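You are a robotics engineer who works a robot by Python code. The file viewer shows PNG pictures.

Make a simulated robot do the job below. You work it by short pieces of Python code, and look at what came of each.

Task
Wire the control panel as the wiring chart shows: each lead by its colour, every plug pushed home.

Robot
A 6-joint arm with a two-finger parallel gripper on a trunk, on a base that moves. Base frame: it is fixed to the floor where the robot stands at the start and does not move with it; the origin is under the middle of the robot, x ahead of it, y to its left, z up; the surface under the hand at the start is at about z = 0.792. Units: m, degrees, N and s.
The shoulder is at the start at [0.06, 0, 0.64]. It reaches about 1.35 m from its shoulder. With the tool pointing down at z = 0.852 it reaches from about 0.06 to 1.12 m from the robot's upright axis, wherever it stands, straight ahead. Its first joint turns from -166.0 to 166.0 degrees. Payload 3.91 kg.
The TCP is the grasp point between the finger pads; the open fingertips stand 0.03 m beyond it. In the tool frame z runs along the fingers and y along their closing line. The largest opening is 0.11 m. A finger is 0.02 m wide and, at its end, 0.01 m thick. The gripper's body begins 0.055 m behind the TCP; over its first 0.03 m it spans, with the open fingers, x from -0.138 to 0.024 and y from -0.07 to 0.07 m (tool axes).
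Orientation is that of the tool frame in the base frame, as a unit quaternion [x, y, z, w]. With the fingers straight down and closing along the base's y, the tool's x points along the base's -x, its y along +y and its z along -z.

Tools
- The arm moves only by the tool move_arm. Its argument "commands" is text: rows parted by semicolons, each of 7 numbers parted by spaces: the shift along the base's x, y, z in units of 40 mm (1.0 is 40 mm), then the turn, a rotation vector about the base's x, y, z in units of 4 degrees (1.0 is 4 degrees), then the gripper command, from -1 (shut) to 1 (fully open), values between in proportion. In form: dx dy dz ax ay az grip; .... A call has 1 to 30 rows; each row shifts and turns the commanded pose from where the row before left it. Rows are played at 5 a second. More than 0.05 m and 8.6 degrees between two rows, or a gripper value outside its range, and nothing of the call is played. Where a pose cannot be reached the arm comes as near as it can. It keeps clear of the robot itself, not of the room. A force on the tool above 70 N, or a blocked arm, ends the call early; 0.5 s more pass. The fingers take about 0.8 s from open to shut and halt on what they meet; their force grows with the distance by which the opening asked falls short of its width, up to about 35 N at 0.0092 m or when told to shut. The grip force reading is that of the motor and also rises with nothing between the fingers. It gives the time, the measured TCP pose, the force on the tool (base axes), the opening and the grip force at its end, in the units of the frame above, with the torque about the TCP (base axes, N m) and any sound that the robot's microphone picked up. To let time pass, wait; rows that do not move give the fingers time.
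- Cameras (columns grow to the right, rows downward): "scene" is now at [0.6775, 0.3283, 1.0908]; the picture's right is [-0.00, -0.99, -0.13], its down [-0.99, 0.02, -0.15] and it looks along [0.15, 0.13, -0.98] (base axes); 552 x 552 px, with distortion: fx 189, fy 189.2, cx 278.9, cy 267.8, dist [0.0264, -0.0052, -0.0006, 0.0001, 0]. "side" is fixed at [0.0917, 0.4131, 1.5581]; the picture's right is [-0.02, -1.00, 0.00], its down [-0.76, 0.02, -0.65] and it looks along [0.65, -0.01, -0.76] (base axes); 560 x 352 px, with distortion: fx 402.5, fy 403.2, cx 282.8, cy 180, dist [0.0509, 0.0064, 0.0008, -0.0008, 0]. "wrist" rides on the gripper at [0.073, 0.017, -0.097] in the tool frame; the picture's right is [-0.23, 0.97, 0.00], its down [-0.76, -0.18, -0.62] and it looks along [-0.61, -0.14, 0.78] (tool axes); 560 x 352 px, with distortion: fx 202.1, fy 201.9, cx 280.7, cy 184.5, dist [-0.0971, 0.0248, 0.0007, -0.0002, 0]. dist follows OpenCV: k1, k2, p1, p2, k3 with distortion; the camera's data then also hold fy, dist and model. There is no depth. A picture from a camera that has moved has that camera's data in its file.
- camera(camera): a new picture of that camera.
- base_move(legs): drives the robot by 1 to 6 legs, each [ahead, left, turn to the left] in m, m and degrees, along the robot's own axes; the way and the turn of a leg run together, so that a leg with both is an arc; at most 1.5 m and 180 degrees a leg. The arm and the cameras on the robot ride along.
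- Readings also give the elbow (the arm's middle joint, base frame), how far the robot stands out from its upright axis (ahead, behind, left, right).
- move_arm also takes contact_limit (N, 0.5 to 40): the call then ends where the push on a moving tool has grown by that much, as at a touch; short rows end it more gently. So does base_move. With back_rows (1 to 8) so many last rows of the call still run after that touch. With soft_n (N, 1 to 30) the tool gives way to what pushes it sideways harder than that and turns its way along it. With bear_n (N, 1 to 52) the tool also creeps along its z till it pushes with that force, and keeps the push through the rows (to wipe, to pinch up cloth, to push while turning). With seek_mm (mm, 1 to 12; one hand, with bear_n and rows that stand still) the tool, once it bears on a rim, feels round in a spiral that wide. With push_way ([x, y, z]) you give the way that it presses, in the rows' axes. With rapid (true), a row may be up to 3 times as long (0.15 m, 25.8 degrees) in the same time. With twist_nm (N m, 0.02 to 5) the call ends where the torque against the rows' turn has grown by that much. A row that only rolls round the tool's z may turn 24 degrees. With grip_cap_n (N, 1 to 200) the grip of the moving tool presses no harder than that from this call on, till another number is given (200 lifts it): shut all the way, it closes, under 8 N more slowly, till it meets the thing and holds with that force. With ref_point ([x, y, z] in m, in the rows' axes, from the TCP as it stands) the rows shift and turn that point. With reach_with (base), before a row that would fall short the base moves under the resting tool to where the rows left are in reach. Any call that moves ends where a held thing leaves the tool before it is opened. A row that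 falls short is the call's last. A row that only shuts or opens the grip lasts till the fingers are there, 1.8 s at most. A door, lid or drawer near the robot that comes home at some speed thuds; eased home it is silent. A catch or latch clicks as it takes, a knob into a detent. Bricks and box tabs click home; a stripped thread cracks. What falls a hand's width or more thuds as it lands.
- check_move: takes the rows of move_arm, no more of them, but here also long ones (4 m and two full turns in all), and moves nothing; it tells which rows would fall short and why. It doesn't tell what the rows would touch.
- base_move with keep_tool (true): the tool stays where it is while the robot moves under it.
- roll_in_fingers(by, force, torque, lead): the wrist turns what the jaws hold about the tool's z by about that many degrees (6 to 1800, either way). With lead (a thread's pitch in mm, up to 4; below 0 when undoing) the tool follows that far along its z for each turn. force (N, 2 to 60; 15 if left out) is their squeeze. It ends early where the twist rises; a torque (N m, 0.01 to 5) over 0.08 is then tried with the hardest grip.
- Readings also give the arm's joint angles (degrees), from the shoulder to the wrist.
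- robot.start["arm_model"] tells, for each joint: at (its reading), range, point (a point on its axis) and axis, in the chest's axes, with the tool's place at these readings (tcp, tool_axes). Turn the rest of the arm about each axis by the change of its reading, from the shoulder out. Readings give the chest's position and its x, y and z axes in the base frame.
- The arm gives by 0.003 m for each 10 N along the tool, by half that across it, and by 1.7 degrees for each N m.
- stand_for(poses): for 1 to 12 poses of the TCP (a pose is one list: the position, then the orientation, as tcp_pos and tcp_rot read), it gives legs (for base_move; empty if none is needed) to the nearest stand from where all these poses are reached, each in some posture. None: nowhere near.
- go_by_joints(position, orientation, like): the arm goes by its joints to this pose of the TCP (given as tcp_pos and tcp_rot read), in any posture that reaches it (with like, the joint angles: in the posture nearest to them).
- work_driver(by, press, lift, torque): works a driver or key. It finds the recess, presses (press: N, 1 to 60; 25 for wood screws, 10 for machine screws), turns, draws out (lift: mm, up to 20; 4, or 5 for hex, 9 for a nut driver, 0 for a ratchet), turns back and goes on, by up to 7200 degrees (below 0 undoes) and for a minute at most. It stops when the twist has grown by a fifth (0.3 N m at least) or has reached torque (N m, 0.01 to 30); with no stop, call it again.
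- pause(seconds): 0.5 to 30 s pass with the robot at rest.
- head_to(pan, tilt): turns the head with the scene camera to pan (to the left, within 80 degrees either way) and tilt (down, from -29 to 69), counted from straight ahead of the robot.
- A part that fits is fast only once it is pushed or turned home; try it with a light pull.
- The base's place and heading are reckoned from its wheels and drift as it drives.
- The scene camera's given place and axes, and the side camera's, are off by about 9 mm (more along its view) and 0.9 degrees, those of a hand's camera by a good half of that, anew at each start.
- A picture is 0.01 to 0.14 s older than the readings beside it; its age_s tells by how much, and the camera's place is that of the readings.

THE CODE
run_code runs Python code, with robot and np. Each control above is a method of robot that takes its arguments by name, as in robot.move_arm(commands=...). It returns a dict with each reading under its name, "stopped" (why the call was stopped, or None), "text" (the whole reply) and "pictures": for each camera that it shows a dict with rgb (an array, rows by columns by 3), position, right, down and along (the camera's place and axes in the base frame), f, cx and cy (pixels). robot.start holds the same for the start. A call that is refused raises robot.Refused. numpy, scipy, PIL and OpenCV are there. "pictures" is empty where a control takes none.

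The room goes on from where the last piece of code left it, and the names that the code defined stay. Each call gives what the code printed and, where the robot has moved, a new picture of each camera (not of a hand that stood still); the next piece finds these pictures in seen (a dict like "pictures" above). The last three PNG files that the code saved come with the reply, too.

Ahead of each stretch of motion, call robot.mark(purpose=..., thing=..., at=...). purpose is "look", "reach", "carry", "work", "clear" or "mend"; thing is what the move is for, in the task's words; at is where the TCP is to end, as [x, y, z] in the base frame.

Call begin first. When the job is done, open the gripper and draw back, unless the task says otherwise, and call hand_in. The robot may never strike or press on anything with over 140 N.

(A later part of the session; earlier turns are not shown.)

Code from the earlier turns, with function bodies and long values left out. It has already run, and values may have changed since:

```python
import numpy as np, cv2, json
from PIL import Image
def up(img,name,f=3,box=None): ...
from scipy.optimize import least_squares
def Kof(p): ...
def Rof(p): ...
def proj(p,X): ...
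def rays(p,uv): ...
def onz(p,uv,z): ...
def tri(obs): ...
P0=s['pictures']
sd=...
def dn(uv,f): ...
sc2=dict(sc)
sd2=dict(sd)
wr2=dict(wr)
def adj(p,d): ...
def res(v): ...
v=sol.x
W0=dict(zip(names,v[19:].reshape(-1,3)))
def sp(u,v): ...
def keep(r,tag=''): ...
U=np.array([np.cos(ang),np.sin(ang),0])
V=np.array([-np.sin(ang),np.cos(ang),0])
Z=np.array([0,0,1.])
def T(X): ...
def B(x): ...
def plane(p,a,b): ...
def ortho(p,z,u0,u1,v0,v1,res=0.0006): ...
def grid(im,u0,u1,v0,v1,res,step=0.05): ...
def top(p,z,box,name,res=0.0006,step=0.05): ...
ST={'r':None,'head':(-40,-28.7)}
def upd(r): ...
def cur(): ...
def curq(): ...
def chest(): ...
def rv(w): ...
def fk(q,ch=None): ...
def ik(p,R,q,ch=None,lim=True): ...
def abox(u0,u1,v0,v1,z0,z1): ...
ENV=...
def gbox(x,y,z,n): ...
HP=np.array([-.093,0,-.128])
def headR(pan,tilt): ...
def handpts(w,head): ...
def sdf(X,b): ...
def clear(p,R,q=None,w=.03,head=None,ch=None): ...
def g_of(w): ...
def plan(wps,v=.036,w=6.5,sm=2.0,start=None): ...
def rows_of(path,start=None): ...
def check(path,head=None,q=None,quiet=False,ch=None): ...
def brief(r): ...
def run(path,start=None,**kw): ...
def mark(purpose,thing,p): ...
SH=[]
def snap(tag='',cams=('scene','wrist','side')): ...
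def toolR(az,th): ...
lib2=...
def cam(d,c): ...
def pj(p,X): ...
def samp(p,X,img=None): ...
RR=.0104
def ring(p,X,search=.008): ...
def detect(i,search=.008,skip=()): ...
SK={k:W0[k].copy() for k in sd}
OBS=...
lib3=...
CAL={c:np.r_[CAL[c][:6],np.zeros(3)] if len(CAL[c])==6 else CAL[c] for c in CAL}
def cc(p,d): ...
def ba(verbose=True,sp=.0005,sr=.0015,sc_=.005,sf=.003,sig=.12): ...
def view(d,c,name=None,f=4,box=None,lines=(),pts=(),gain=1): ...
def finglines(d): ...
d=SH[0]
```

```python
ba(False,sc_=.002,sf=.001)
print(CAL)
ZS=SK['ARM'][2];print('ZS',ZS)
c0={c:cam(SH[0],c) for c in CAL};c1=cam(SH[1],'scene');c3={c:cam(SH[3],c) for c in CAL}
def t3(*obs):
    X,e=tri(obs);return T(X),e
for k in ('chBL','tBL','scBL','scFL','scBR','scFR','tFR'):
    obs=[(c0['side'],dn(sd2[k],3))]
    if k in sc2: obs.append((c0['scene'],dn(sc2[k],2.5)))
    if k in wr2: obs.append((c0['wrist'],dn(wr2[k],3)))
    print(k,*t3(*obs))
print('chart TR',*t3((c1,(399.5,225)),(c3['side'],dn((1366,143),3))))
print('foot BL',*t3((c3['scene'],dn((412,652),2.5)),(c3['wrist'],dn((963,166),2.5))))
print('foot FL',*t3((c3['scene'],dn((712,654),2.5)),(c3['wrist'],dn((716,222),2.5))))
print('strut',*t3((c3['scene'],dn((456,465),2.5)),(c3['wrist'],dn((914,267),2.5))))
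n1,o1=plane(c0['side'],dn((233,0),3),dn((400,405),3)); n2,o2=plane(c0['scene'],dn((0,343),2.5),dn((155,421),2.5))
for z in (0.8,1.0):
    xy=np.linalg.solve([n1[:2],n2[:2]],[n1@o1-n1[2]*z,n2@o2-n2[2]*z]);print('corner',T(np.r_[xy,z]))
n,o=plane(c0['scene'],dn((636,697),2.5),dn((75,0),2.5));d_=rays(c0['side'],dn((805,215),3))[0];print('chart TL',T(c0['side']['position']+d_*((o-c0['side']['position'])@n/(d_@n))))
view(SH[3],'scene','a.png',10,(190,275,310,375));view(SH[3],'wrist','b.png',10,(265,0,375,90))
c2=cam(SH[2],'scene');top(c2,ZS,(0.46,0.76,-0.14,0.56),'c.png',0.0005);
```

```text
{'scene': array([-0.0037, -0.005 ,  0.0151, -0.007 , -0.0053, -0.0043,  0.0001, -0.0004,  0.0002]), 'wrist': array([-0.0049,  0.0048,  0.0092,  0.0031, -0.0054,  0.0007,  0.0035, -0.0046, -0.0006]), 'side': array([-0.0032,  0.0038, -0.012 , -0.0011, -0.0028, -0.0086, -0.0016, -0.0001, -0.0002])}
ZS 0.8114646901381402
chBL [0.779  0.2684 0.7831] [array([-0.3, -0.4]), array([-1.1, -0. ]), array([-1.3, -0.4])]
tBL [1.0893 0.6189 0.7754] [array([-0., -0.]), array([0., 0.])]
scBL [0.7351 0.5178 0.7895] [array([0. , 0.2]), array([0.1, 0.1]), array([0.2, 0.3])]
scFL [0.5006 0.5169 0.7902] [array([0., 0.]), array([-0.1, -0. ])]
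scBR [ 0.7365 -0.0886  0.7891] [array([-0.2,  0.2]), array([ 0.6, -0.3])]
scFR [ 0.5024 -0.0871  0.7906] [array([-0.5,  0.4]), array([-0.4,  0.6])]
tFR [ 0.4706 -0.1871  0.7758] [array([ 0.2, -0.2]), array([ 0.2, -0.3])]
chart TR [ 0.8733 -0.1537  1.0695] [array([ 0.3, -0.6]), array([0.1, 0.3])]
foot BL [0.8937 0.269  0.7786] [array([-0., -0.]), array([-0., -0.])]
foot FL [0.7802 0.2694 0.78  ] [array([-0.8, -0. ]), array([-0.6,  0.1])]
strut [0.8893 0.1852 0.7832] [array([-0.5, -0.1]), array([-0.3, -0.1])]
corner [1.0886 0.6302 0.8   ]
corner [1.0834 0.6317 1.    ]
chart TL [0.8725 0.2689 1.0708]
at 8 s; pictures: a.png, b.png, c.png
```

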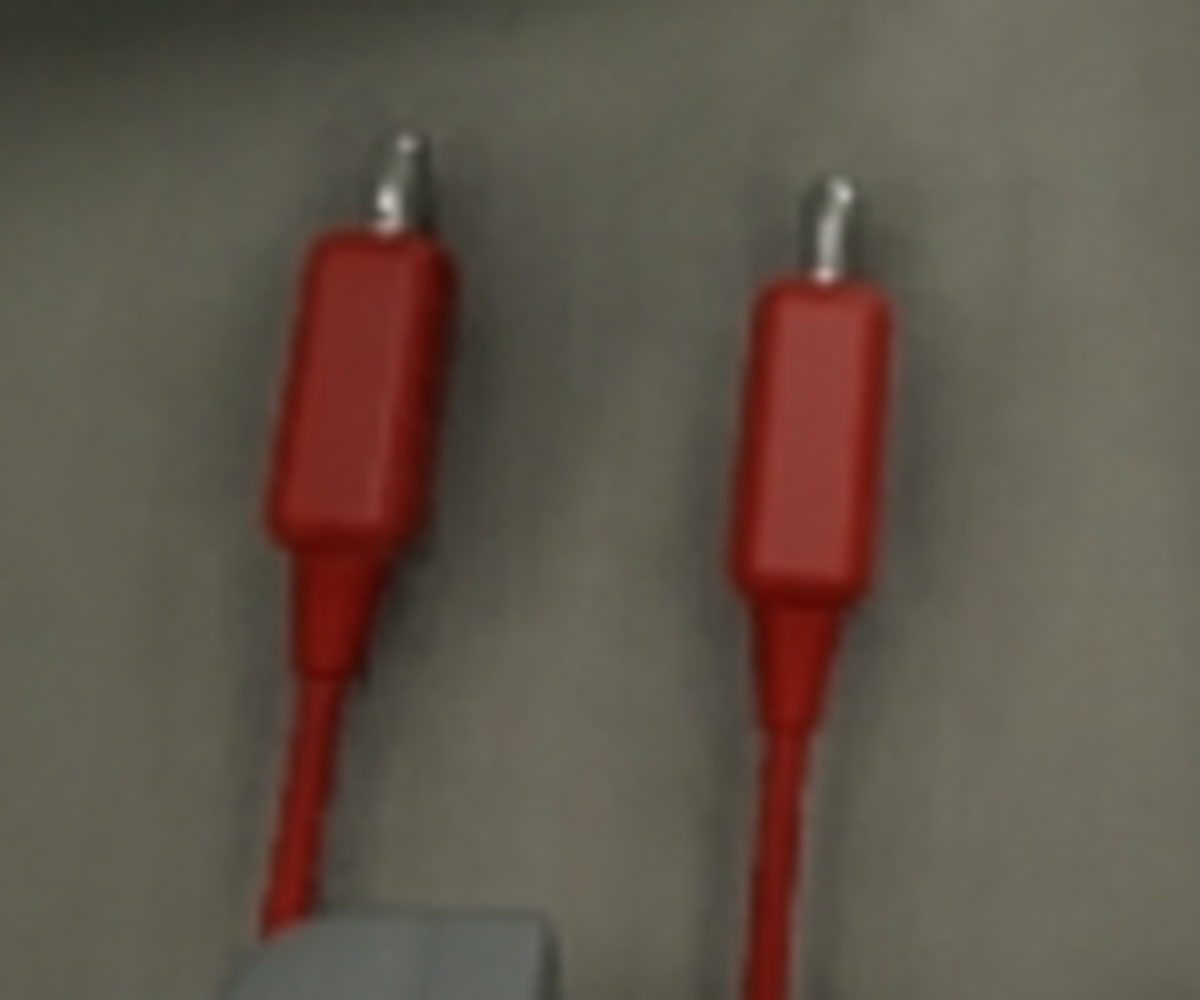

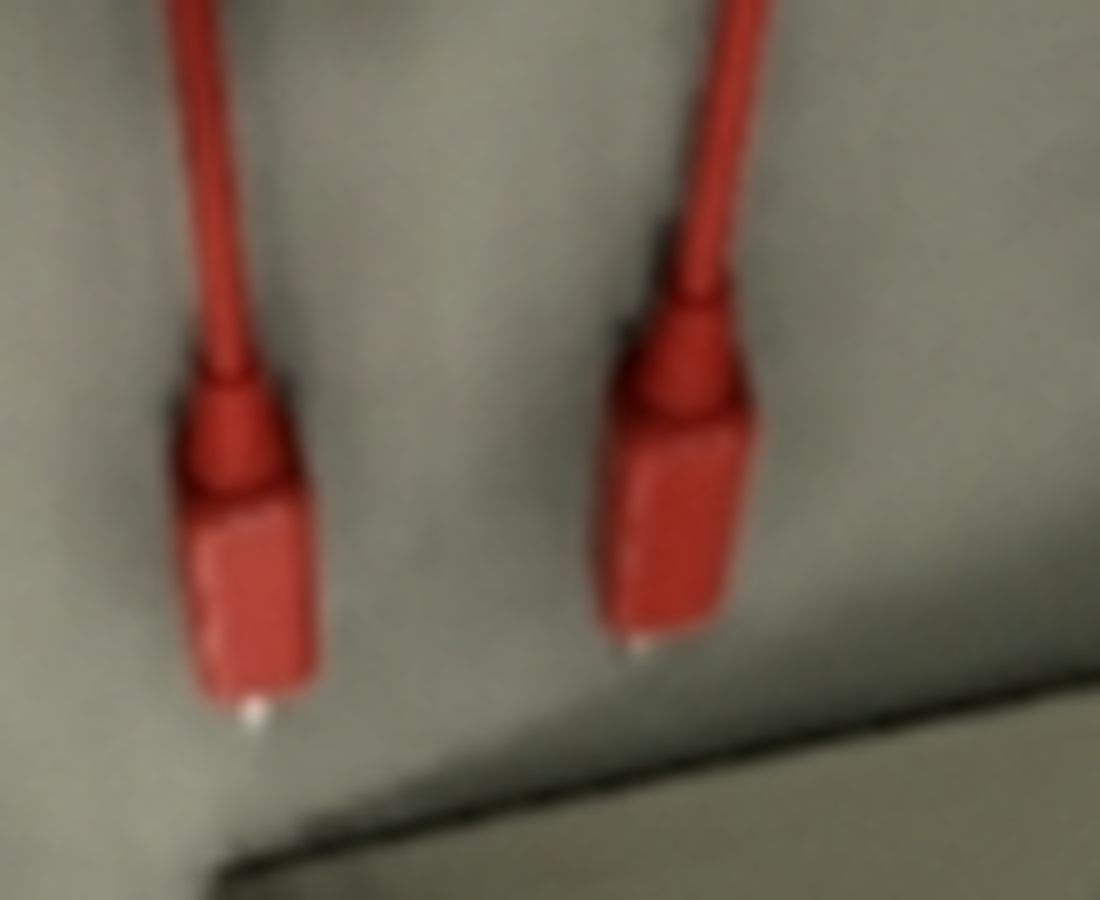

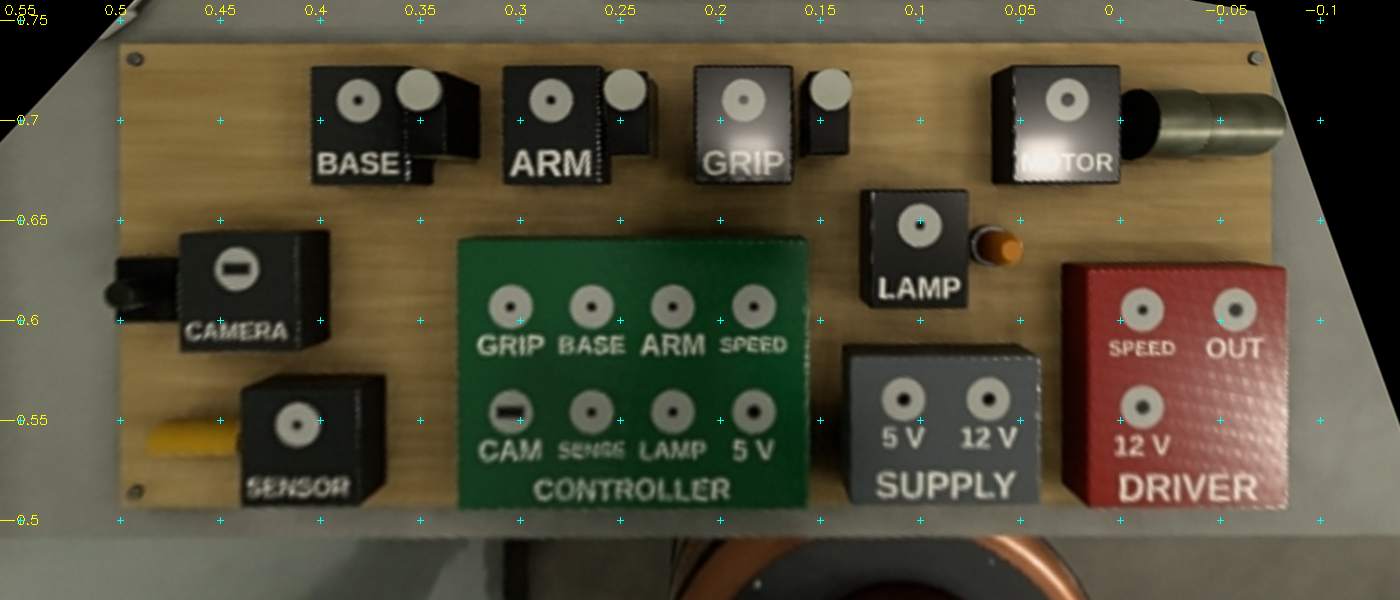

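```python
ZT=0.776;ZB=0.788
_l=np.arctan2(0.0935,0.288)
ENV.clear();ENV.update({'table':abox(.470,1.09,-.187,.619,.745,ZT),'board':abox(.491,.746,-.098,.527,ZT,ZB),'wallL':abox(-1,1.5,.630,1,0,2.5),'wallB':abox(1.092,1.5,-2,1,0,2.5),
 'chart':(np.array([.8285,.0577,.926]),rv([0,_l,0]),np.array([.004,.2115,.152])),'chartfoot':abox(.779,.894,-.154,.27,ZT,ZT+.005),'strut':abox(.86,.892,-.07,.186,ZT,1.04),
 'ctrl':abox(.506,.640,.157,.331,ZB,ZS),'supply':abox(.508,.582,.040,.136,ZB,ZS),'driver':abox(.507,.626,-.083,.017,ZB,ZS),'lamp':abox(.606,.665,.076,.124,ZB,ZS),'bulb':abox(.627,.648,.053,.074,ZB,.824),
 'motor':abox(.668,.728,0,.054,ZB,ZS),'mot2':abox(.682,.715,-.08,0,ZB,.82),'gripb':abox(.668,.728,.164,.213,ZB,ZS),'armb':abox(.668,.728,.26,.309,ZB,ZS),'baseb':abox(.668,.728,.356,.405,ZB,ZS),
 'sv1':abox(.68,.724,.136,.158,ZB,.833),'sv2':abox(.68,.724,.232,.254,ZB,.833),'sv3':abox(.68,.724,.328,.35,ZB,.833),'cam':abox(.584,.643,.412,.47,ZB,ZS),'cam2':abox(.598,.632,.474,.51,ZB,.812),'sensor':abox(.507,.566,.382,.44,ZB,ZS),'sens2':abox(.527,.546,.44,.497,ZB,.81),
 'table2':abox(.5,1.09,-1.2,-.19,.72,ZT+.004),'block':abox(.97,1.07,-.40,-.2,ZT,.85),'tools':abox(.99,1.06,-.39,-.2,.85,1.0)})
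lib4=r'''
from scipy.spatial import cKDTree
_s=np.array([[np.cos(a)*np.cos(b),np.sin(a)*np.cos(b),np.sin(b)] for a in np.linspace(0,np.pi/2,4) for b in np.linspace(0,np.pi/2,4)])
_sg=np.array([[i,j,k] for i in(1,-1) for j in(1,-1) for k in(1,-1)]);_c=np.linspace(0,2*np.pi,16,endpoint=False)
def _circ(a,r): return np.c_[np.full(16,a),r*np.cos(_c),r*np.sin(_c)]
def plugparts(D):
    """plug frame: x toward the tip, origin in the middle of the body's front face"""
    L,W,H=D['L'],D['W'],D['H'];r=D.get('r',.002)
    body=((np.array([L,W,H])/2-r+r*_s)[None]*_sg[:,None]).reshape(-1,3)-[L/2,0,0]
    cone=np.r_[_circ(-L,D['r1']),_circ(-L-D['S'],D['r2'])]
    if 'pw' in D: pin=gbox((0,D['Lp']),(-D['pw']/2,D['pw']/2),(-D['ph']/2,D['ph']/2),(2,2,2))
    else: pin=np.r_[_circ(0,D['rp']),_circ(D['Lp']-.003,D['rp']),_circ(D['Lp'],D['rp']*.45)]
    return body,cone,pin
def hull(uv): return cv2.convexHull(uv.astype('f4'),returnPoints=False).ravel()
def hsd(uv,Q):
    H=uv[hull(uv)];E=np.roll(H,-1,0)-H;l=np.linalg.norm(E,axis=1);k=l>1e-4;N=np.c_[E[k,1],-E[k,0]]/l[k,None];H=H[k]
    if ((H.mean(0)-H)*N).sum(1).mean()>0:N=-N
    return (Q@N.T-(H*N).sum(1)).max(1)
FY=-.0012
def fingerhit(d,p,Q):
    """distance along each pixel's ray to the fingers (inf where none)"""
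    o=d['R'].T@(p['position']-d['p']);dr=rays(p,Q)@d['R'];t=np.full(len(Q),np.inf);w=d['w']/2+.0010
    bs=[((-.0103,FY+sg*w,-.06),(.0103,FY+sg*(w+.010),.0303)) for sg in(1,-1)]+[((-.0103,FY+sg*w,-.06),(.0103,FY+sg*(w+.016),.003)) for sg in(1,-1)]+[((-.025,-.062,-.12),(.025,.062,-.055))]
    for a,b in bs:
        t1=(np.array(a)-o)/dr;t2=(np.array(b)-o)/dr;tn=np.minimum(t1,t2).max(1);tf=np.maximum(t1,t2).min(1);t=np.where((tn<tf)&(tn>0),np.minimum(t,tn),t)
    return t
def feat(rgb,wl):
    x=rgb.astype(float)+6;s_=x.sum(-1);return np.stack([(x[...,0]-x[...,1])/s_,(x[...,0]+x[...,1]-2*x[...,2])/s_*.58,wl*np.log(s_)],-1)
def pluglines(o,R,D,p,col=(0,255,255)):
    L=[]
    for P in plugparts(D):
        X=o+P@R.T;h=hull(pj(p,X));L.append((X[np.r_[h,h[0]]],col))
    return L
def fitplug(views,o,R,D,sig,dims=(),iters=4,wl=.08,axes=None,pts=()):
    """views: [(snap,cam)]; sig: prior sigmas of shift and turn along the axes (plug axes by default); pts: [(snap,cam,local point,pixel)]"""
    A=R.copy() if axes is None else axes;sig=np.r_[sig,[.0015]*len(dims)];x=np.zeros(6+len(dims))
    def pose(x):
        D2=dict(D);D2.update({k:D[k]+x[6+i] for i,k in enumerate(dims)});return o+A@x[:3],rv(A@x[3:6])@R,D2
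    for it in range(iters):
        o1,R1,D1=pose(x);dat=[]
        for d,c in views:
            p=cam(d,c);pr=[pj(p,o1+P@R1.T) for P in plugparts(D1)];al=np.concatenate(pr[:2]);h,w=p['rgb'].shape[:2]
            if al.min()<-500:continue
            sc_=p['f']/np.linalg.norm(o1-p['position']);m=max(4,sc_*(.005 if it<iters-1 else .003))
            x0,y0=np.maximum(np.floor(al.min(0)-m-2),0).astype(int);x1,y1=np.minimum(np.ceil(al.max(0)+m+2),[w-1,h-1]).astype(int)
            if x1<=x0 or y1<=y0:continue
            Q=np.stack(np.meshgrid(np.arange(x0,x1+1),np.arange(y0,y1+1)),-1).reshape(-1,2);sb,sn,spn=[hsd(u,Q) for u in pr];sd_=np.minimum(sb,sn)
            cab=pj(p,o1+np.r_[_circ(-D1['L']-D1['S']+.002,.004),_circ(-D1['L']-D1['S']-.008,.007)]@R1.T)
            k=(sd_<m)&((hsd(cab,Q)>0)|(sb<1.5));Q=Q[k];sd_=sd_[k];sb=sb[k]
            if len(Q)<20:continue
            tf=fingerhit(d,p,Q);oc=(p['position']-o1)@R1;dr=rays(p,Q)@R1
            t1=(np.array([-D1['L']-D1['S'],-D1['W']/2,-D1['H']/2])-oc)/dr;t2=(np.array([0,D1['W']/2,D1['H']/2])-oc)/dr;tn=np.minimum(t1,t2).max(1)
            k=~(tf<tn+.003);Q=Q[k];sd_=sd_[k];F=feat(p['rgb'][Q[:,1],Q[:,0]],wl)
            fg=F[sd_<-max(1,sc_*.0012)];bg=F[sd_>max(1.5,sc_*(.002 if it<2 else .001))]
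            if len(fg)<8 or len(bg)<8:continue
            df=cKDTree(fg).query(F,max(2,len(fg)//(6 if it<2 else 25)))[0][:,-1];db=cKDTree(bg).query(F,max(2,len(bg)//(6 if it<2 else 25)))[0][:,-1]
            mk=np.clip((db/(df+db+1e-9)-.2)/.6,0,1);dat.append((p,Q.astype(float),mk))
        def res(x):
            o2,R2,D2=pose(x);r=[x/sig];pp=plugparts(D2)
            for p,Q,mk in dat:
                sd_=np.minimum(hsd(pj(p,o2+pp[0]@R2.T),Q),hsd(pj(p,o2+pp[1]@R2.T),Q));r.append((1/(1+np.exp(np.clip(sd_/(1.0 if it<2 else .5),-30,30)))-mk)/.7)
            for d,c,lp,uv in pts:r.append((pj(cam(d,c),o2+R2@np.array(lp(D2) if callable(lp) else lp))[0]-uv)/.4)
            return np.concatenate(r)
        so=least_squares(res,x,x_scale=np.minimum(sig,np.r_[[.001]*3,[.05]*3,[.001]*len(dims)]),diff_step=None,max_nfev=25,jac=lambda x:_jac(res,x));x=so.x
    sd_=np.sqrt(np.diag(np.linalg.inv(so.jac.T@so.jac)))
    print(' fit: moved mm',np.round(x[:3]*1000,1),'deg',np.round(np.degrees(x[3:6]),1),'+-',np.round(sd_[:3]*1000,1),np.round(np.degrees(sd_[3:6]),1),'views',len(dat),'rms %.2f'%np.sqrt(np.mean(so.fun**2)))
    return pose(x)
def _jac(f,x):
    f0=f(x);J=[]
    for i in range(len(x)):
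        h=1e-3 if 3<=i<6 else 3e-5;y=x.copy();y[i]+=h;J.append((f(y)-f0)/h)
    return np.array(J).T
def crop(d,c,X,half=.035,size=600,lines=(),pts=(),gain=1.3):
    p=cam(d,c);uv=pj(p,X)[0];h,w=p['rgb'].shape[:2];n=int(np.clip(half*p['f']/max(.03,(X-p['position'])@p['along']),12,min(h,w)//2))
    x0=int(np.clip(uv[0]-n,0,w-2*n));y0=int(np.clip(uv[1]-n,0,h-2*n));f=size/(2*n)
    im=view(d,c,None,f,(x0,y0,x0+2*n,y0+2*n),lines,pts,gain);im=cv2.resize(im,(size,size)) if im.shape[:2]!=(size,size) else im
    CR[c]=(x0,y0,f);return im
CR={}
def unc(c,x,y): x0,y0,f=CR[c];return np.array([x0,y0])+dn((x,y),f)
def showplug(d,o,R,D,name='a.png',cams=('scene','wrist'),half=.035,size=700,pts=(),raw=False,at=-.008):
    ims=[crop(d,c,o+at*R[:,0],half,size,pluglines(o,R,D,cam(d,c)),pts) for c in cams];im=np.hstack(ims)
    if raw:im=np.vstack([im,np.hstack([crop(d,c,o+at*R[:,0],half,size) for c in cams])])
    Image.fromarray(im).save(name)
def flatR(az):
    a=B([np.cos(np.radians(az)),np.sin(np.radians(az)),0]);return np.c_[a,np.cross(Z,a),Z]
def desc(o,R):
    a=T(R[:,0]);print(' plug front',T(o),'az %.1f pitch %.1f roll %.1f'%(np.degrees(np.arctan2(a[1],a[0])),np.degrees(np.arcsin(a[2])),np.degrees(np.arcsin(R[2,1]))))
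'''
open('lib4.py','w').write(lib4);exec(lib4)
d=SH[3];cs,cw=cam(d,'scene'),cam(d,'wrist')
print(t3((cs,np.array([190,275])+dn((838,175),10)),(cw,np.array([265,0])+dn((255,725),10))))
print(t3((cs,np.array([190,275])+dn((787,730),10)),(cw,np.array([265,0])+dn((228,378),10))))
D={'L':.026,'W':.012,'H':.012,'S':.012,'r1':.0042,'r2':.0026,'rp':.0027,'Lp':.011}
o=onz(cs,np.array([190,275])+dn((826,290),10),ZT+.006)[0]
o,R,D=fitplug([(d,'scene'),(d,'wrist')],o,flatR(-90),D,[.005,.005,.005,.05,.05,.2],dims=('L','W','H','r1','r2'));desc(o,R);print(D)
showplug(d,o,R,D)
```

```text
(array([0.7893, 0.2996, 0.7826]), [array([0.2, 0. ]), array([ 0.2, -0. ])])
(array([0.7927, 0.3447, 0.7846]), [array([0.2, 0. ]), array([ 0.2, -0. ])])
 fit: moved mm [ 0.4 -0.1  0.4] deg [-2.9 -1.1 -4.3] +- [0.3 0.2 0.6] [2.2 2.  0.5] views 2 rms 0.15
 plug front [0.7903 0.3092 0.7824] az -94.3 pitch 1.2 roll -2.9
{'L': np.float64(0.025801846797862755), 'W': np.float64(0.011824545357096487), 'H': np.float64(0.011282751320762724), 'S': 0.012, 'r1': np.float64(0.0045987118750023545), 'r2': np.float64(0.0022981825195296816), 'rp': 0.0027, 'Lp': 0.011}
at 8 s; pictures: a.png
```

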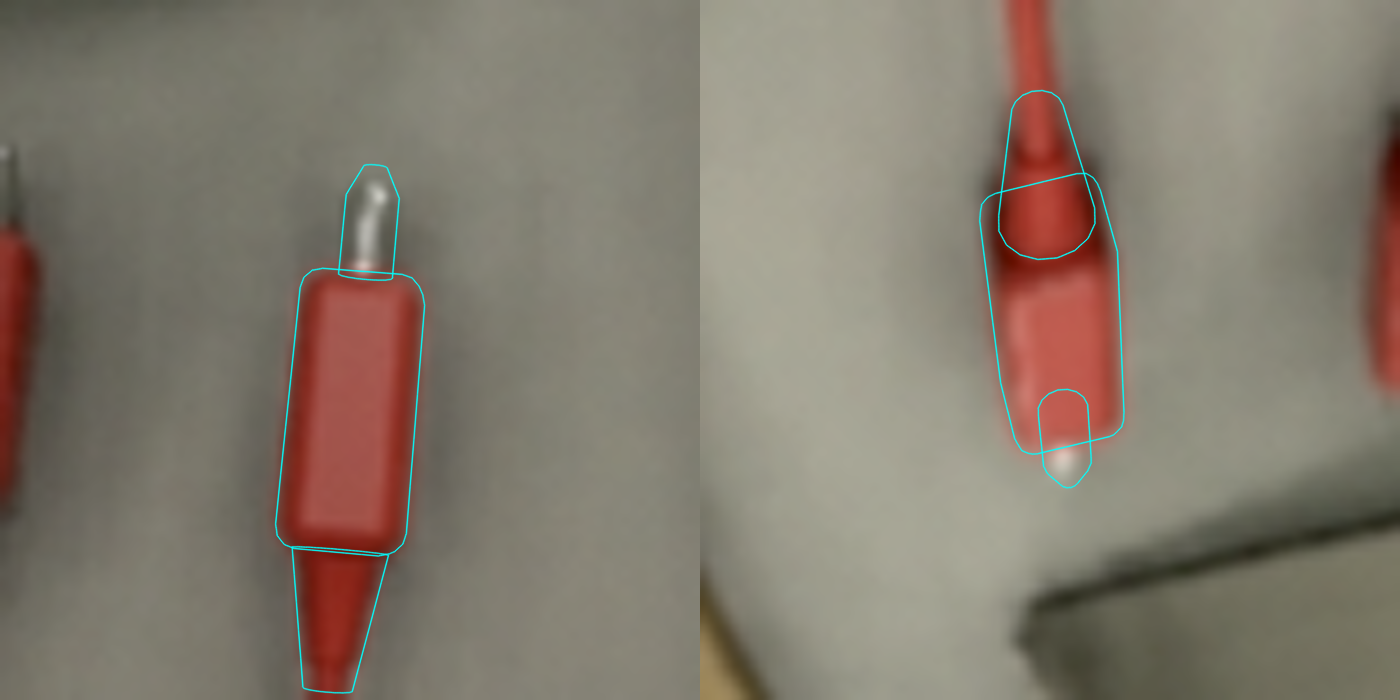

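```python
from scipy.optimize import minimize
DR=dict(D,L=.0255,W=.0116,H=.0116,S=.010,r1=.0045,r2=.0026,Lp=.010)
def simpivot(th,back,vert=False,L=.0255,H=.0116,Lp=.010,clr=.0015,mu=.3):
    t=np.radians(th);a=np.array([-np.cos(t),np.sin(t)]);upv=np.array([-np.sin(t),-np.cos(t)])   # (x,z) of the tool
    cor=np.array([.01,.03]);g=cor+upv*(H/2-clr)
    ref=g if th>=0 else g
    # origin so that the middle of the overlap is 'back' behind the front face
    s_=np.linspace(-.03,.03,121);w=np.linspace(-H/2,H/2,13);Pp=(g+s_[:,None,None]*a+w[None,:,None]*upv).reshape(-1,2);ins=(np.abs(Pp[:,0])<.01)&(Pp[:,1]<.03)
    o=g+a*((Pp[ins].mean(0)-g)@a+back);an=np.arctan2(a[1],a[0]);tip0=o+a*Lp
    n=0;path=[]
    while an>np.pi/2 and n<600:
        a=np.array([np.cos(an),np.sin(an)]);b=np.array([-a[1],a[0]])
        rect=np.array([o+b*H/2,o-b*H/2,o-b*H/2-a*L,o+b*H/2-a*L]);_,pol=cv2.intersectConvexConvex((rect*1000).astype('f4'),np.array([[-10,30],[10,30],[10,-40],[-10,-40]],'f4'))
        if pol is None:return None
        pol=pol.reshape(-1,2)/1000.
        if vert:Pc=pol
        else:
            Pc=(o-np.linspace(0,L,30)[:,None,None]*a+np.linspace(-H/2,H/2,14)[None,:,None]*b).reshape(-1,2);Pc=Pc[(np.abs(Pc[:,0])<.01)&(Pc[:,1]<.03)]
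        tip=o+a*Lp;r=Pc-tip;nv=-b
        f=lambda y:np.sqrt((((nv+y[1]*a)[None]+y[0]*40*np.c_[-r[:,1],r[:,0]])**2).sum(1)+1e-4).mean()
        y=minimize(f,[-1,0],method='Nelder-Mead',options={'xatol':1e-3,'fatol':1e-4}).x
        ds=.0004;tip=tip+(nv+y[1]*a)*ds;an+=y[0]*40*ds;o=tip-Lp*np.array([np.cos(an),np.sin(an)]);n+=1
    return np.round(tip0*1000,1),np.round(tip*1000,1),'front beyond tips %.1f'%((o[1]-.03)*1000),'force/(2muN) %.2f'%f(y)
for th in (44,30,15,0):
    for back in (.013,.016,.019):
        print(th,back,simpivot(th,back),'|',simpivot(th,back,True))
```

```text
44 0.013 (array([-9.6, 43. ]), array([10.6, 49. ]), 'front beyond tips 9.0', 'force/(2muN) 0.16') | (array([-9.6, 43. ]), array([15.9, 49.3]), 'front beyond tips 9.3', 'force/(2muN) 0.23')
44 0.016 (array([-11.8,  45.1]), array([ 9.8, 51.8]), 'front beyond tips 11.8', 'force/(2muN) 0.14') | (array([-11.8,  45.1]), array([15.2, 52.1]), 'front beyond tips 12.1', 'force/(2muN) 0.19')
44 0.019 (array([-14. ,  47.2]), array([ 9., 55.]), 'front beyond tips 15.0', 'force/(2muN) 0.12') | (array([-14. ,  47.2]), array([11.5, 55.7]), 'front beyond tips 15.7', 'force/(2muN) 0.16')
30 0.013 (array([-15.6,  39.8]), array([10. , 51.2]), 'front beyond tips 11.2', 'force/(2muN) 0.15') | (array([-15.6,  39.8]), array([15.6, 51.8]), 'front beyond tips 11.8', 'force/(2muN) 0.20')
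30 0.016 (array([-18.2,  41.3]), array([ 8.9, 54.1]), 'front beyond tips 14.1', 'force/(2muN) 0.13') | (array([-18.2,  41.3]), array([14.8, 54.6]), 'front beyond tips 14.6', 'force/(2muN) 0.16')
30 0.019 (array([-20.8,  42.8]), array([ 7.4, 56.9]), 'front beyond tips 16.9', 'force/(2muN) 0.11') | (array([-20.8,  42.8]), array([ 9.4, 59.5]), 'front beyond tips 19.5', 'force/(2muN) 0.14')
15 0.013 (array([-20.6,  33.8]), array([ 8.7, 52.3]), 'front beyond tips 12.3', 'force/(2muN) 0.14') | (array([-20.6,  33.8]), array([15.5, 53.8]), 'front beyond tips 13.8', 'force/(2muN) 0.17')
15 0.016 (array([-23.5,  34.5]), array([ 7.2, 55.2]), 'front beyond tips 15.2', 'force/(2muN) 0.12') | (array([-23.5,  34.5]), array([12.3, 57.3]), 'front beyond tips 17.3', 'force/(2muN) 0.14')
15 0.019 (array([-26.4,  35.3]), array([ 5.3, 57.3]), 'front beyond tips 17.3', 'force/(2muN) 0.12') | (array([-26.4,  35.3]), array([ 6.5, 62.6]), 'front beyond tips 22.6', 'force/(2muN) 0.15')
0 0.013 (array([-23. ,  25.7]), array([ 7.1, 52. ]), 'front beyond tips 12.0', 'force/(2muN) 0.16') | (array([-23. ,  25.7]), array([15.6, 54.5]), 'front beyond tips 14.5', 'force/(2muN) 0.16')
0 0.016 (array([-26. ,  25.7]), array([ 5.4, 54.5]), 'front beyond tips 14.5', 'force/(2muN) 0.14') | (array([-26. ,  25.7]), array([ 6.5, 62.7]), 'front beyond tips 22.7', 'force/(2muN) 0.14')
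0 0.019 (array([-29. ,  25.7]), array([ 2.9, 55.7]), 'front beyond tips 15.7', 'force/(2muN) 0.14') | (array([-29. ,  25.7]), array([ 4.4, 64. ]), 'front beyond tips 24.0', 'force/(2muN) 0.17')
at 8 s; pictures: none, as the robot has not moved
```

```python
lib5=r'''
def grasp(o,R,D,th=50,back=.017,clr=.0015,roll=0):
    """tool pose whose lower fingertip corner is clr above the plug's underside"""
    a,b,c=R.T;t=np.radians(th);z=-np.cos(t)*c+np.sin(t)*a;x=-np.cos(t)*a-np.sin(t)*c;Rt=np.c_[x,np.cross(z,x),z]
    ap=o-back*a-(D['H']/2-clr)*c
    if roll:Q=rv(a*np.radians(roll));Rt=Q@Rt;ap=o+Q@(ap-o)
    return ap-Rt@[.01 if th>=0 else -.01,FY,.03],Rt
def intool(p,Rt,o,R): return Rt.T@(o-p),Rt.T@R
def seat(k,oh,Rh,az2,h=0):
    """tool pose that puts the plug's front face h above socket k, the hand toward az2"""
    a=B([np.cos(np.radians(az2)),np.sin(np.radians(az2)),0]);Rw=np.c_[-Z,np.cross(a,-Z),a];Rt=Rw@Rh.T
    return SK[k]+h*Z-Rt@oh,Rt
def rep(p,R,w=.013,head=None,q=None):
    q,e=ik(p,R,curq() if q is None else q);print(' q',np.round(q),'err %.4f'%e,{k:'%.0f %s'%(d*1000,n) for k,(d,n) in clear(p,R,q,w,head).items() if d<.06});return q
'''
open('lib5.py','w').write(lib5);exec(lib5)
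d=SH[3]
oA,RA=o,flatR(-94.3)
oB=onz(cs,np.array([190,275])+dn((392,245),10),ZT+.0064)[0]
oB,RB,_=fitplug([(d,'scene'),(d,'wrist')],oB,flatR(-96),DR,[.005,.005,.005,.02,.02,.2]);desc(oB,RB)
for oo,RR_ in ((oA,RA),(oB,RB)):
    pg,Rg=grasp(oo,RR_,DR);rep(pg,Rg,.026)
oh,Rh=intool(pg,Rg,oB,RB)
for az2 in (-90,-120,-150):rep(*seat('d12V',oh,Rh,az2))
for az2 in (90,120,150):rep(*seat('s12V',oh,Rh,az2))
Hh=HP+gbox((-.05,.05),(-.045,.02),(-.035,.085),(2,2,2))@headR(*d['head']).T;X=d['p']+Hh@d['R'].T
ln=[(X[[a,b]],(0,255,255)) for a in range(8) for b in range(a) if bin(a^b).count('1')==1]
view(d,'side','a.png',12,(175,90,275,165),ln,[(d['p']+d['R']@HP,(255,255,0)),(cam(d,'scene')['position'],(255,0,255))],gain=1.4)
view(d,'side','b.png',12,(175,90,275,165),gain=1.4);
```

```text
fit: moved mm [0.3 0.6 0. ] deg [0.8 0.7 3.8] +- [0.2 0.2 0.4] [1.  1.  0.6] views 2 rms 0.14
 plug front [0.8291 0.3057 0.7824] az -92.2 pitch -0.7 roll 0.8
 q [-46.  35.  77. -38. 102. 132.] err 0.0000 {'fing': '2 table', 'body': '14 baseb', 'wcam': '16 table', 'head': '33 chart'}
 q [-44.  37.  73. -39. 100. 129.] err 0.0000 {'fing': '2 table', 'body': '43 board', 'wcam': '18 table', 'head': '31 chart'}
 q [  6.  -2. 122.  39.  78.  58.] err 0.0000 {'fing': '4 driver', 'head': '31 table'}
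 q [  6. -10. 130.  47.  60.  78.] err 0.0000 {'fing': '4 driver', 'head': '21 board'}
 q [  1. -17. 135.  44.  38. 108.] err 0.0000 {'fing': '4 driver', 'head': '27 board'}
 q [-36.   1. 119. -36.  82. -53.] err 0.0000 {'fing': '4 supply', 'head': '-5 ctrl'}
 q [-38.  -7. 127. -45.  65. 172.] err 0.6056 {'fing': '4 supply', 'head': '-5 ctrl'}
 q [-34. -15. 133. -47.  45. 172.] err 0.4718 {'fing': '4 supply', 'head': '20 board'}
at 8 s; pictures: a.png, b.png
```

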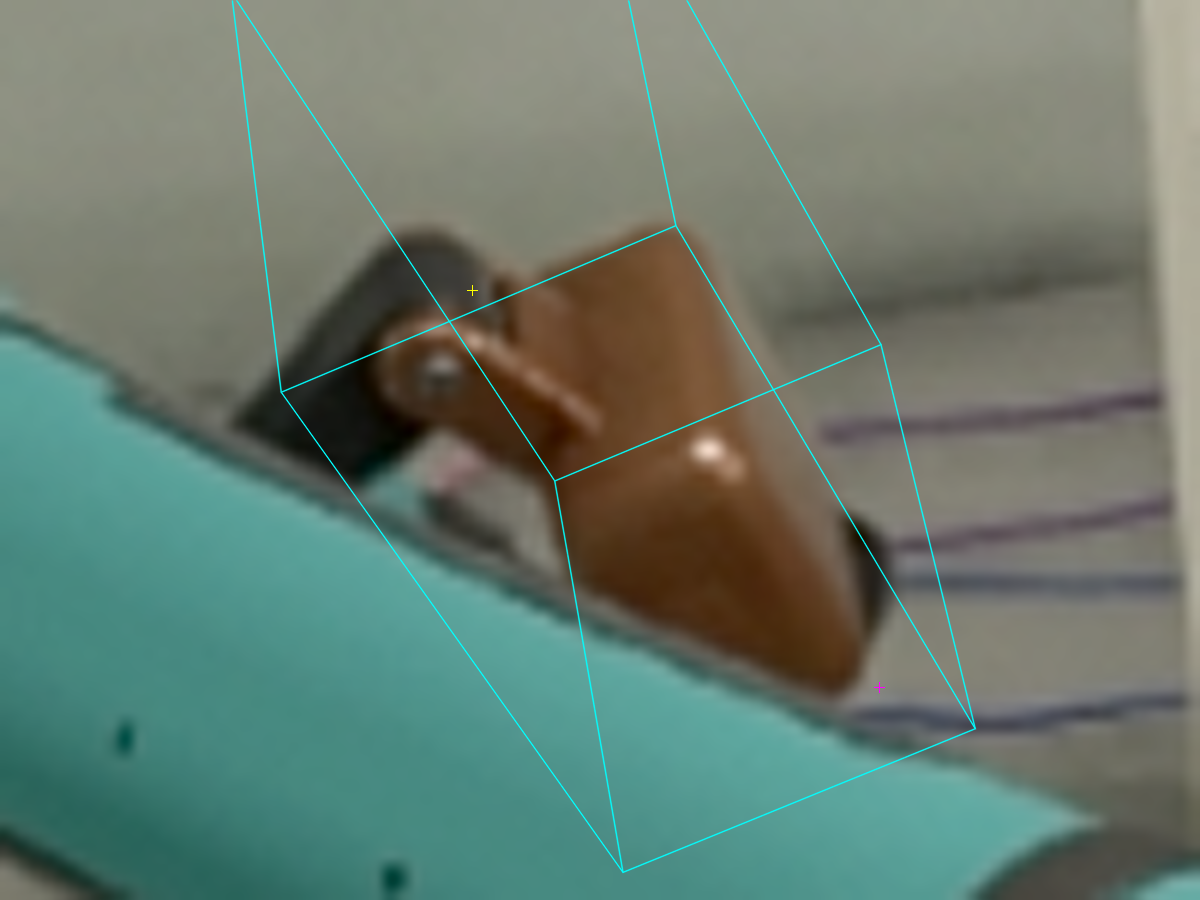

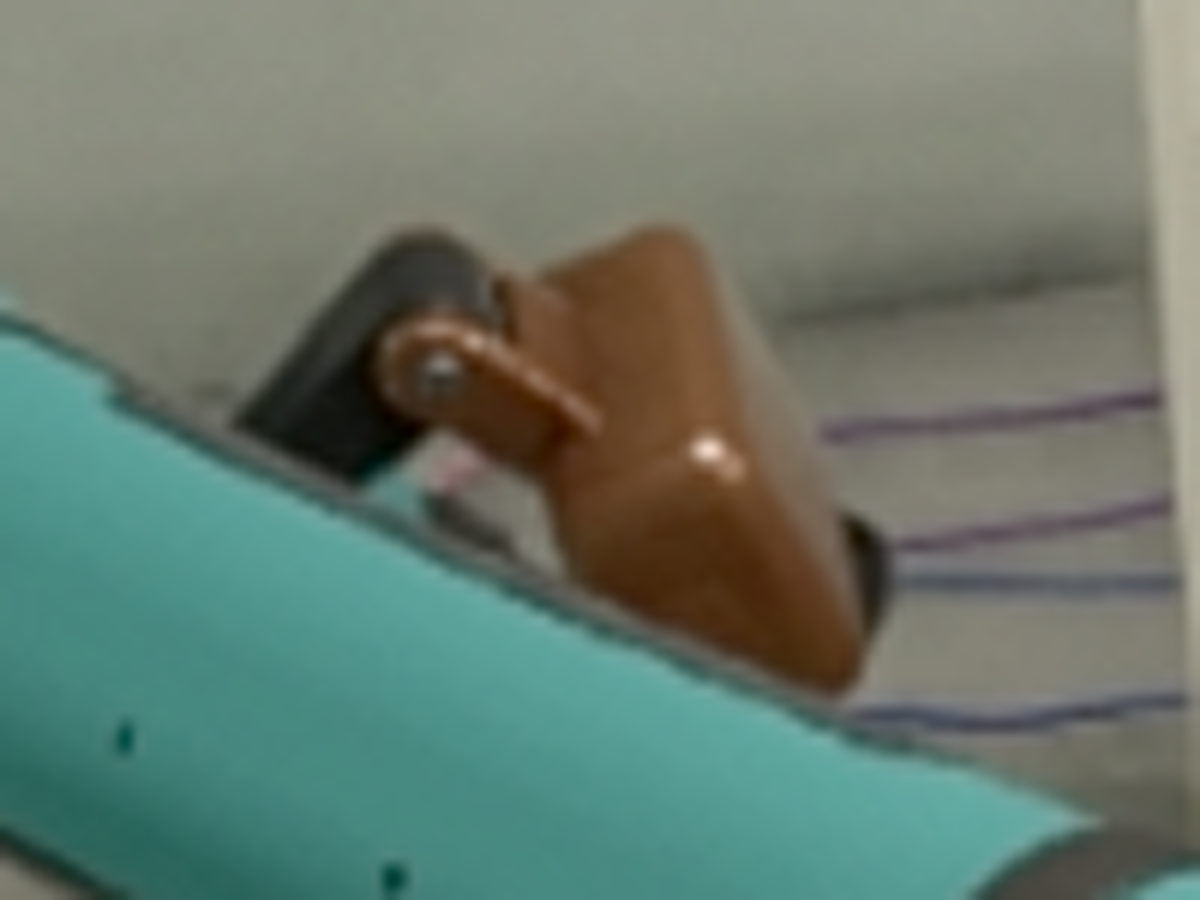

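```python
def handpts(w,head):
    f=gbox((-.01,.01),(w/2,w/2+.011),(-.055,.03),(2,2,8)); f=np.r_[f,f*[1,-1,1],gbox((-.01,.01),(-w/2-.017,w/2+.017),(-.055,.003),(2,2,4))]+[0,FY,0]
    return {'fing':(f,0),'body':(gbox((-.024,.024),(-.061,.061),(-.115,-.055),(3,9,4)),0),'flange':(gbox((0,0),(0,0),(-.17,-.13),(1,1,3)),.043),'wrist':(np.array([[0,0,-.205]]),.06),
     'wcam':(np.array([[.08,.018,-.106]]),.02),'head':(HP+gbox((-.046,.046),(-.038,0),(.025,.078),(7,3,4))@headR(*head).T,0),'neck':(HP+np.array([[0,0,0],[.03,0,-.005]]),.022)}
Hh=HP+gbox((-.046,.046),(-.038,0),(.025,.078),(2,2,2))@headR(*d['head']).T;X=d['p']+Hh@d['R'].T
ln=[(X[[a,b]],(0,255,255)) for a in range(8) for b in range(a) if bin(a^b).count('1')==1]
view(d,'side','c.png',8,(175,90,275,165),ln,gain=1.4)
pg,Rg=grasp(oB,flatR(-92.5),DR)
mark('reach','red lead, first plug',pg)
r=upd(robot.head_to(pan=0,tilt=38));print(ST['head'],r['stopped'])
path=plan([(pg+.04*Z,Rg,g_of(.026),.025),(pg+.006*Z,Rg,g_of(.026),.012)]);check(path)
r=run(path);d=snap('at red1')
o1,R1,_=fitplug([(d,'scene'),(d,'wrist')],oB,flatR(-92.5),DR,[.004,.004,.004,.02,.02,.1]);desc(o1,R1)
showplug(d,o1,R1,DR);view(d,'scene','b.png',2,None,finglines(d));
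```

```text
(0.1, 29.8) None
8 rows; ikerr 0.0000 q end [-44.  37.  72. -40. 102. 128.] max dq [1. 2. 1. 1. 1. 1.] | J5 [102. 104.]
  clear: {'fing': '8 table@7', 'body': '48 baseb@7', 'wcam': '22 table@7', 'head': '46 chart@5'}
t 11.5 tcpT [0.8315 0.3385 0.8117] F(T) [-0.4 -0.4  0.3] tq [0.0, -0.01, -0.01] w 0.0266 gf 0.0 stop: None
    joints allow a turn about the tool's z of: [30.0, -290.0]
snap 4 at red1
 fit: moved mm [-0.3 -1.3  2.8] deg [ 4.  -0.8 -0.5] +- [0.1 0.1 0.2] [0.6 0.6 0.2] views 2 rms 0.16
 plug front [0.8278 0.306  0.7853] az -93.0 pitch 0.7 roll 4.0
at 12 s; pictures: scene, wrist, side, c.png, a.png, b.png
```

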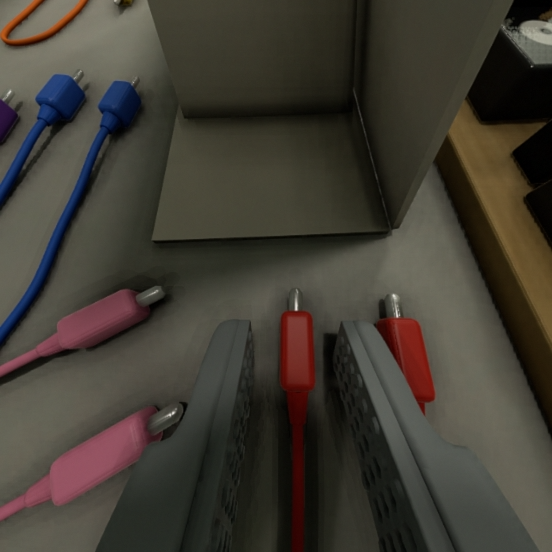

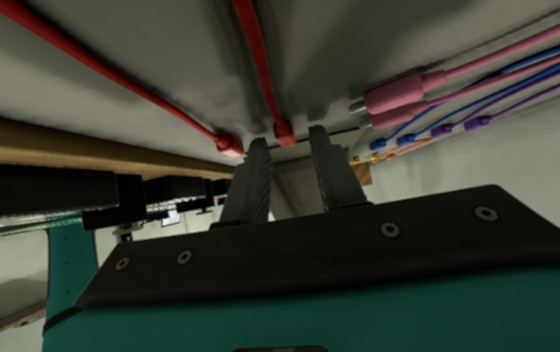

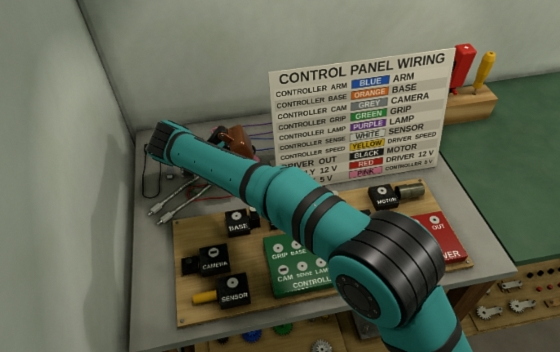

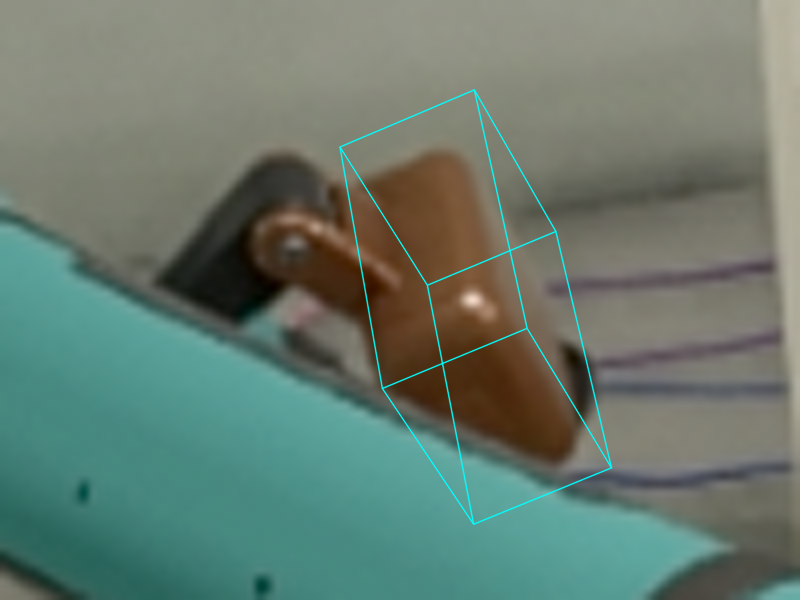

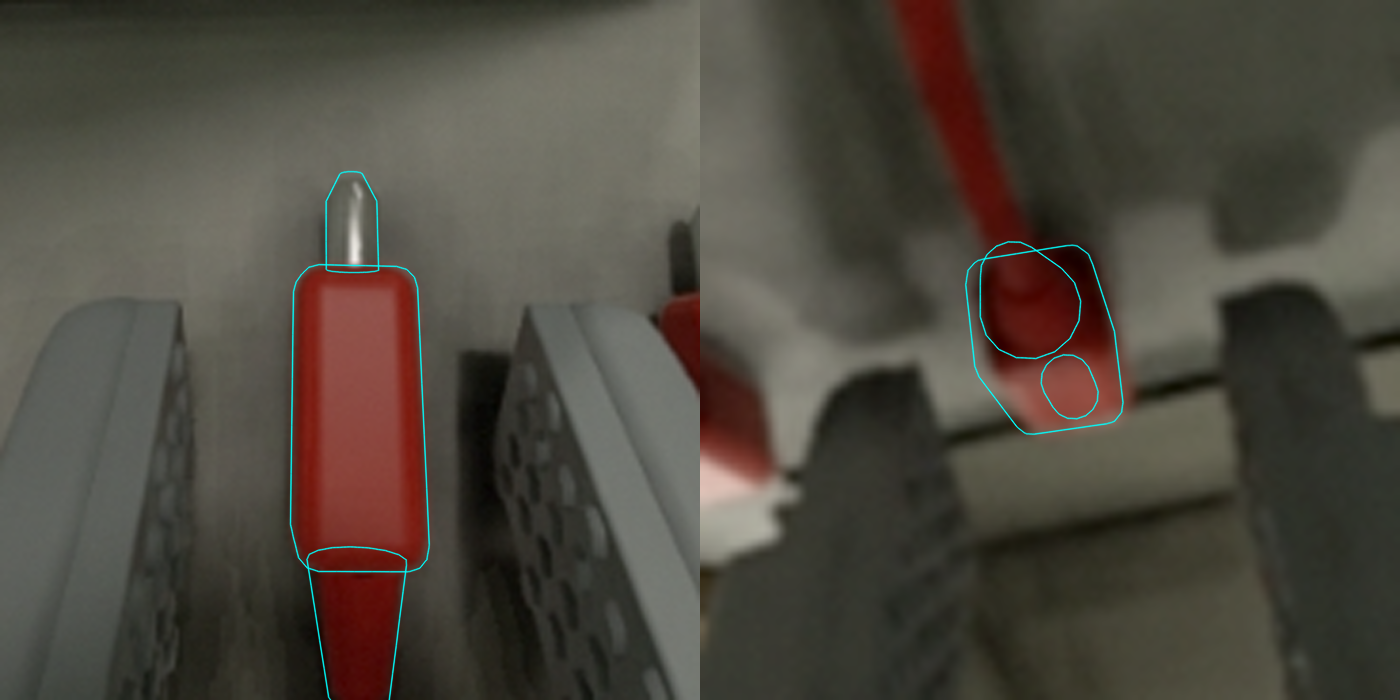

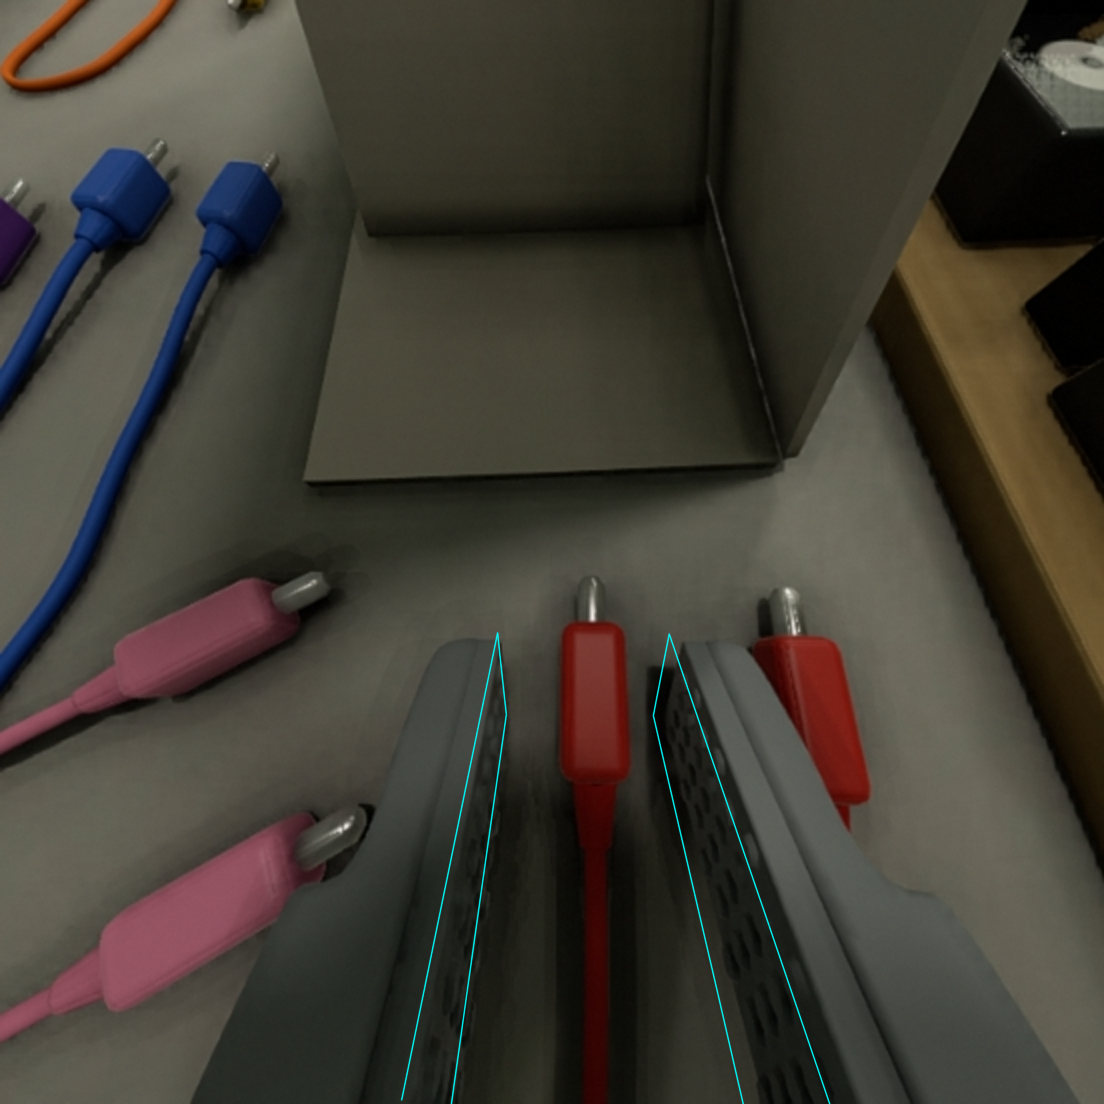

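```python
print(ST['head'])
pg,Rg=grasp(np.r_[o1[:2],0.7824],flatR(-92.8),DR)
p0,R0=cur()
path=[(np.r_[pg[:2],p0[2]-k*.001],Rg,g_of(.026)) for k in range(1,10)]
mark('reach','red lead, first plug',pg)
r=run(path,contact_limit=2.5)
p,R=cur();print('corner z',(p+R@[.01,FY,.03])[2])
d=snap('touch red1',('scene','wrist'))
showplug(d,o1,R1,DR,raw=True,size=500)
```

```text
(0.1, 29.8)
t 13.7 tcpT [0.8297 0.34   0.8077] F(T) [ 0.5 -0.8 -0.6] tq [0.0, 0.02, -0.05] w 0.0266 gf 0.0 stop: stopped in row 8: the force on the tool changed by as much as was asked; the commanded pose now lies on the row's line, as far along as the tool got
    joints allow a turn about the tool's z of: [30.0, -290.0]
    stopped in row 8: the force on the tool changed by as much as was asked; the commanded pose now lies on the row's line, as far along as the tool got
corner z 0.7806316830187471
snap 5 touch red1
at 14 s; pictures: scene, wrist, side, a.png
```

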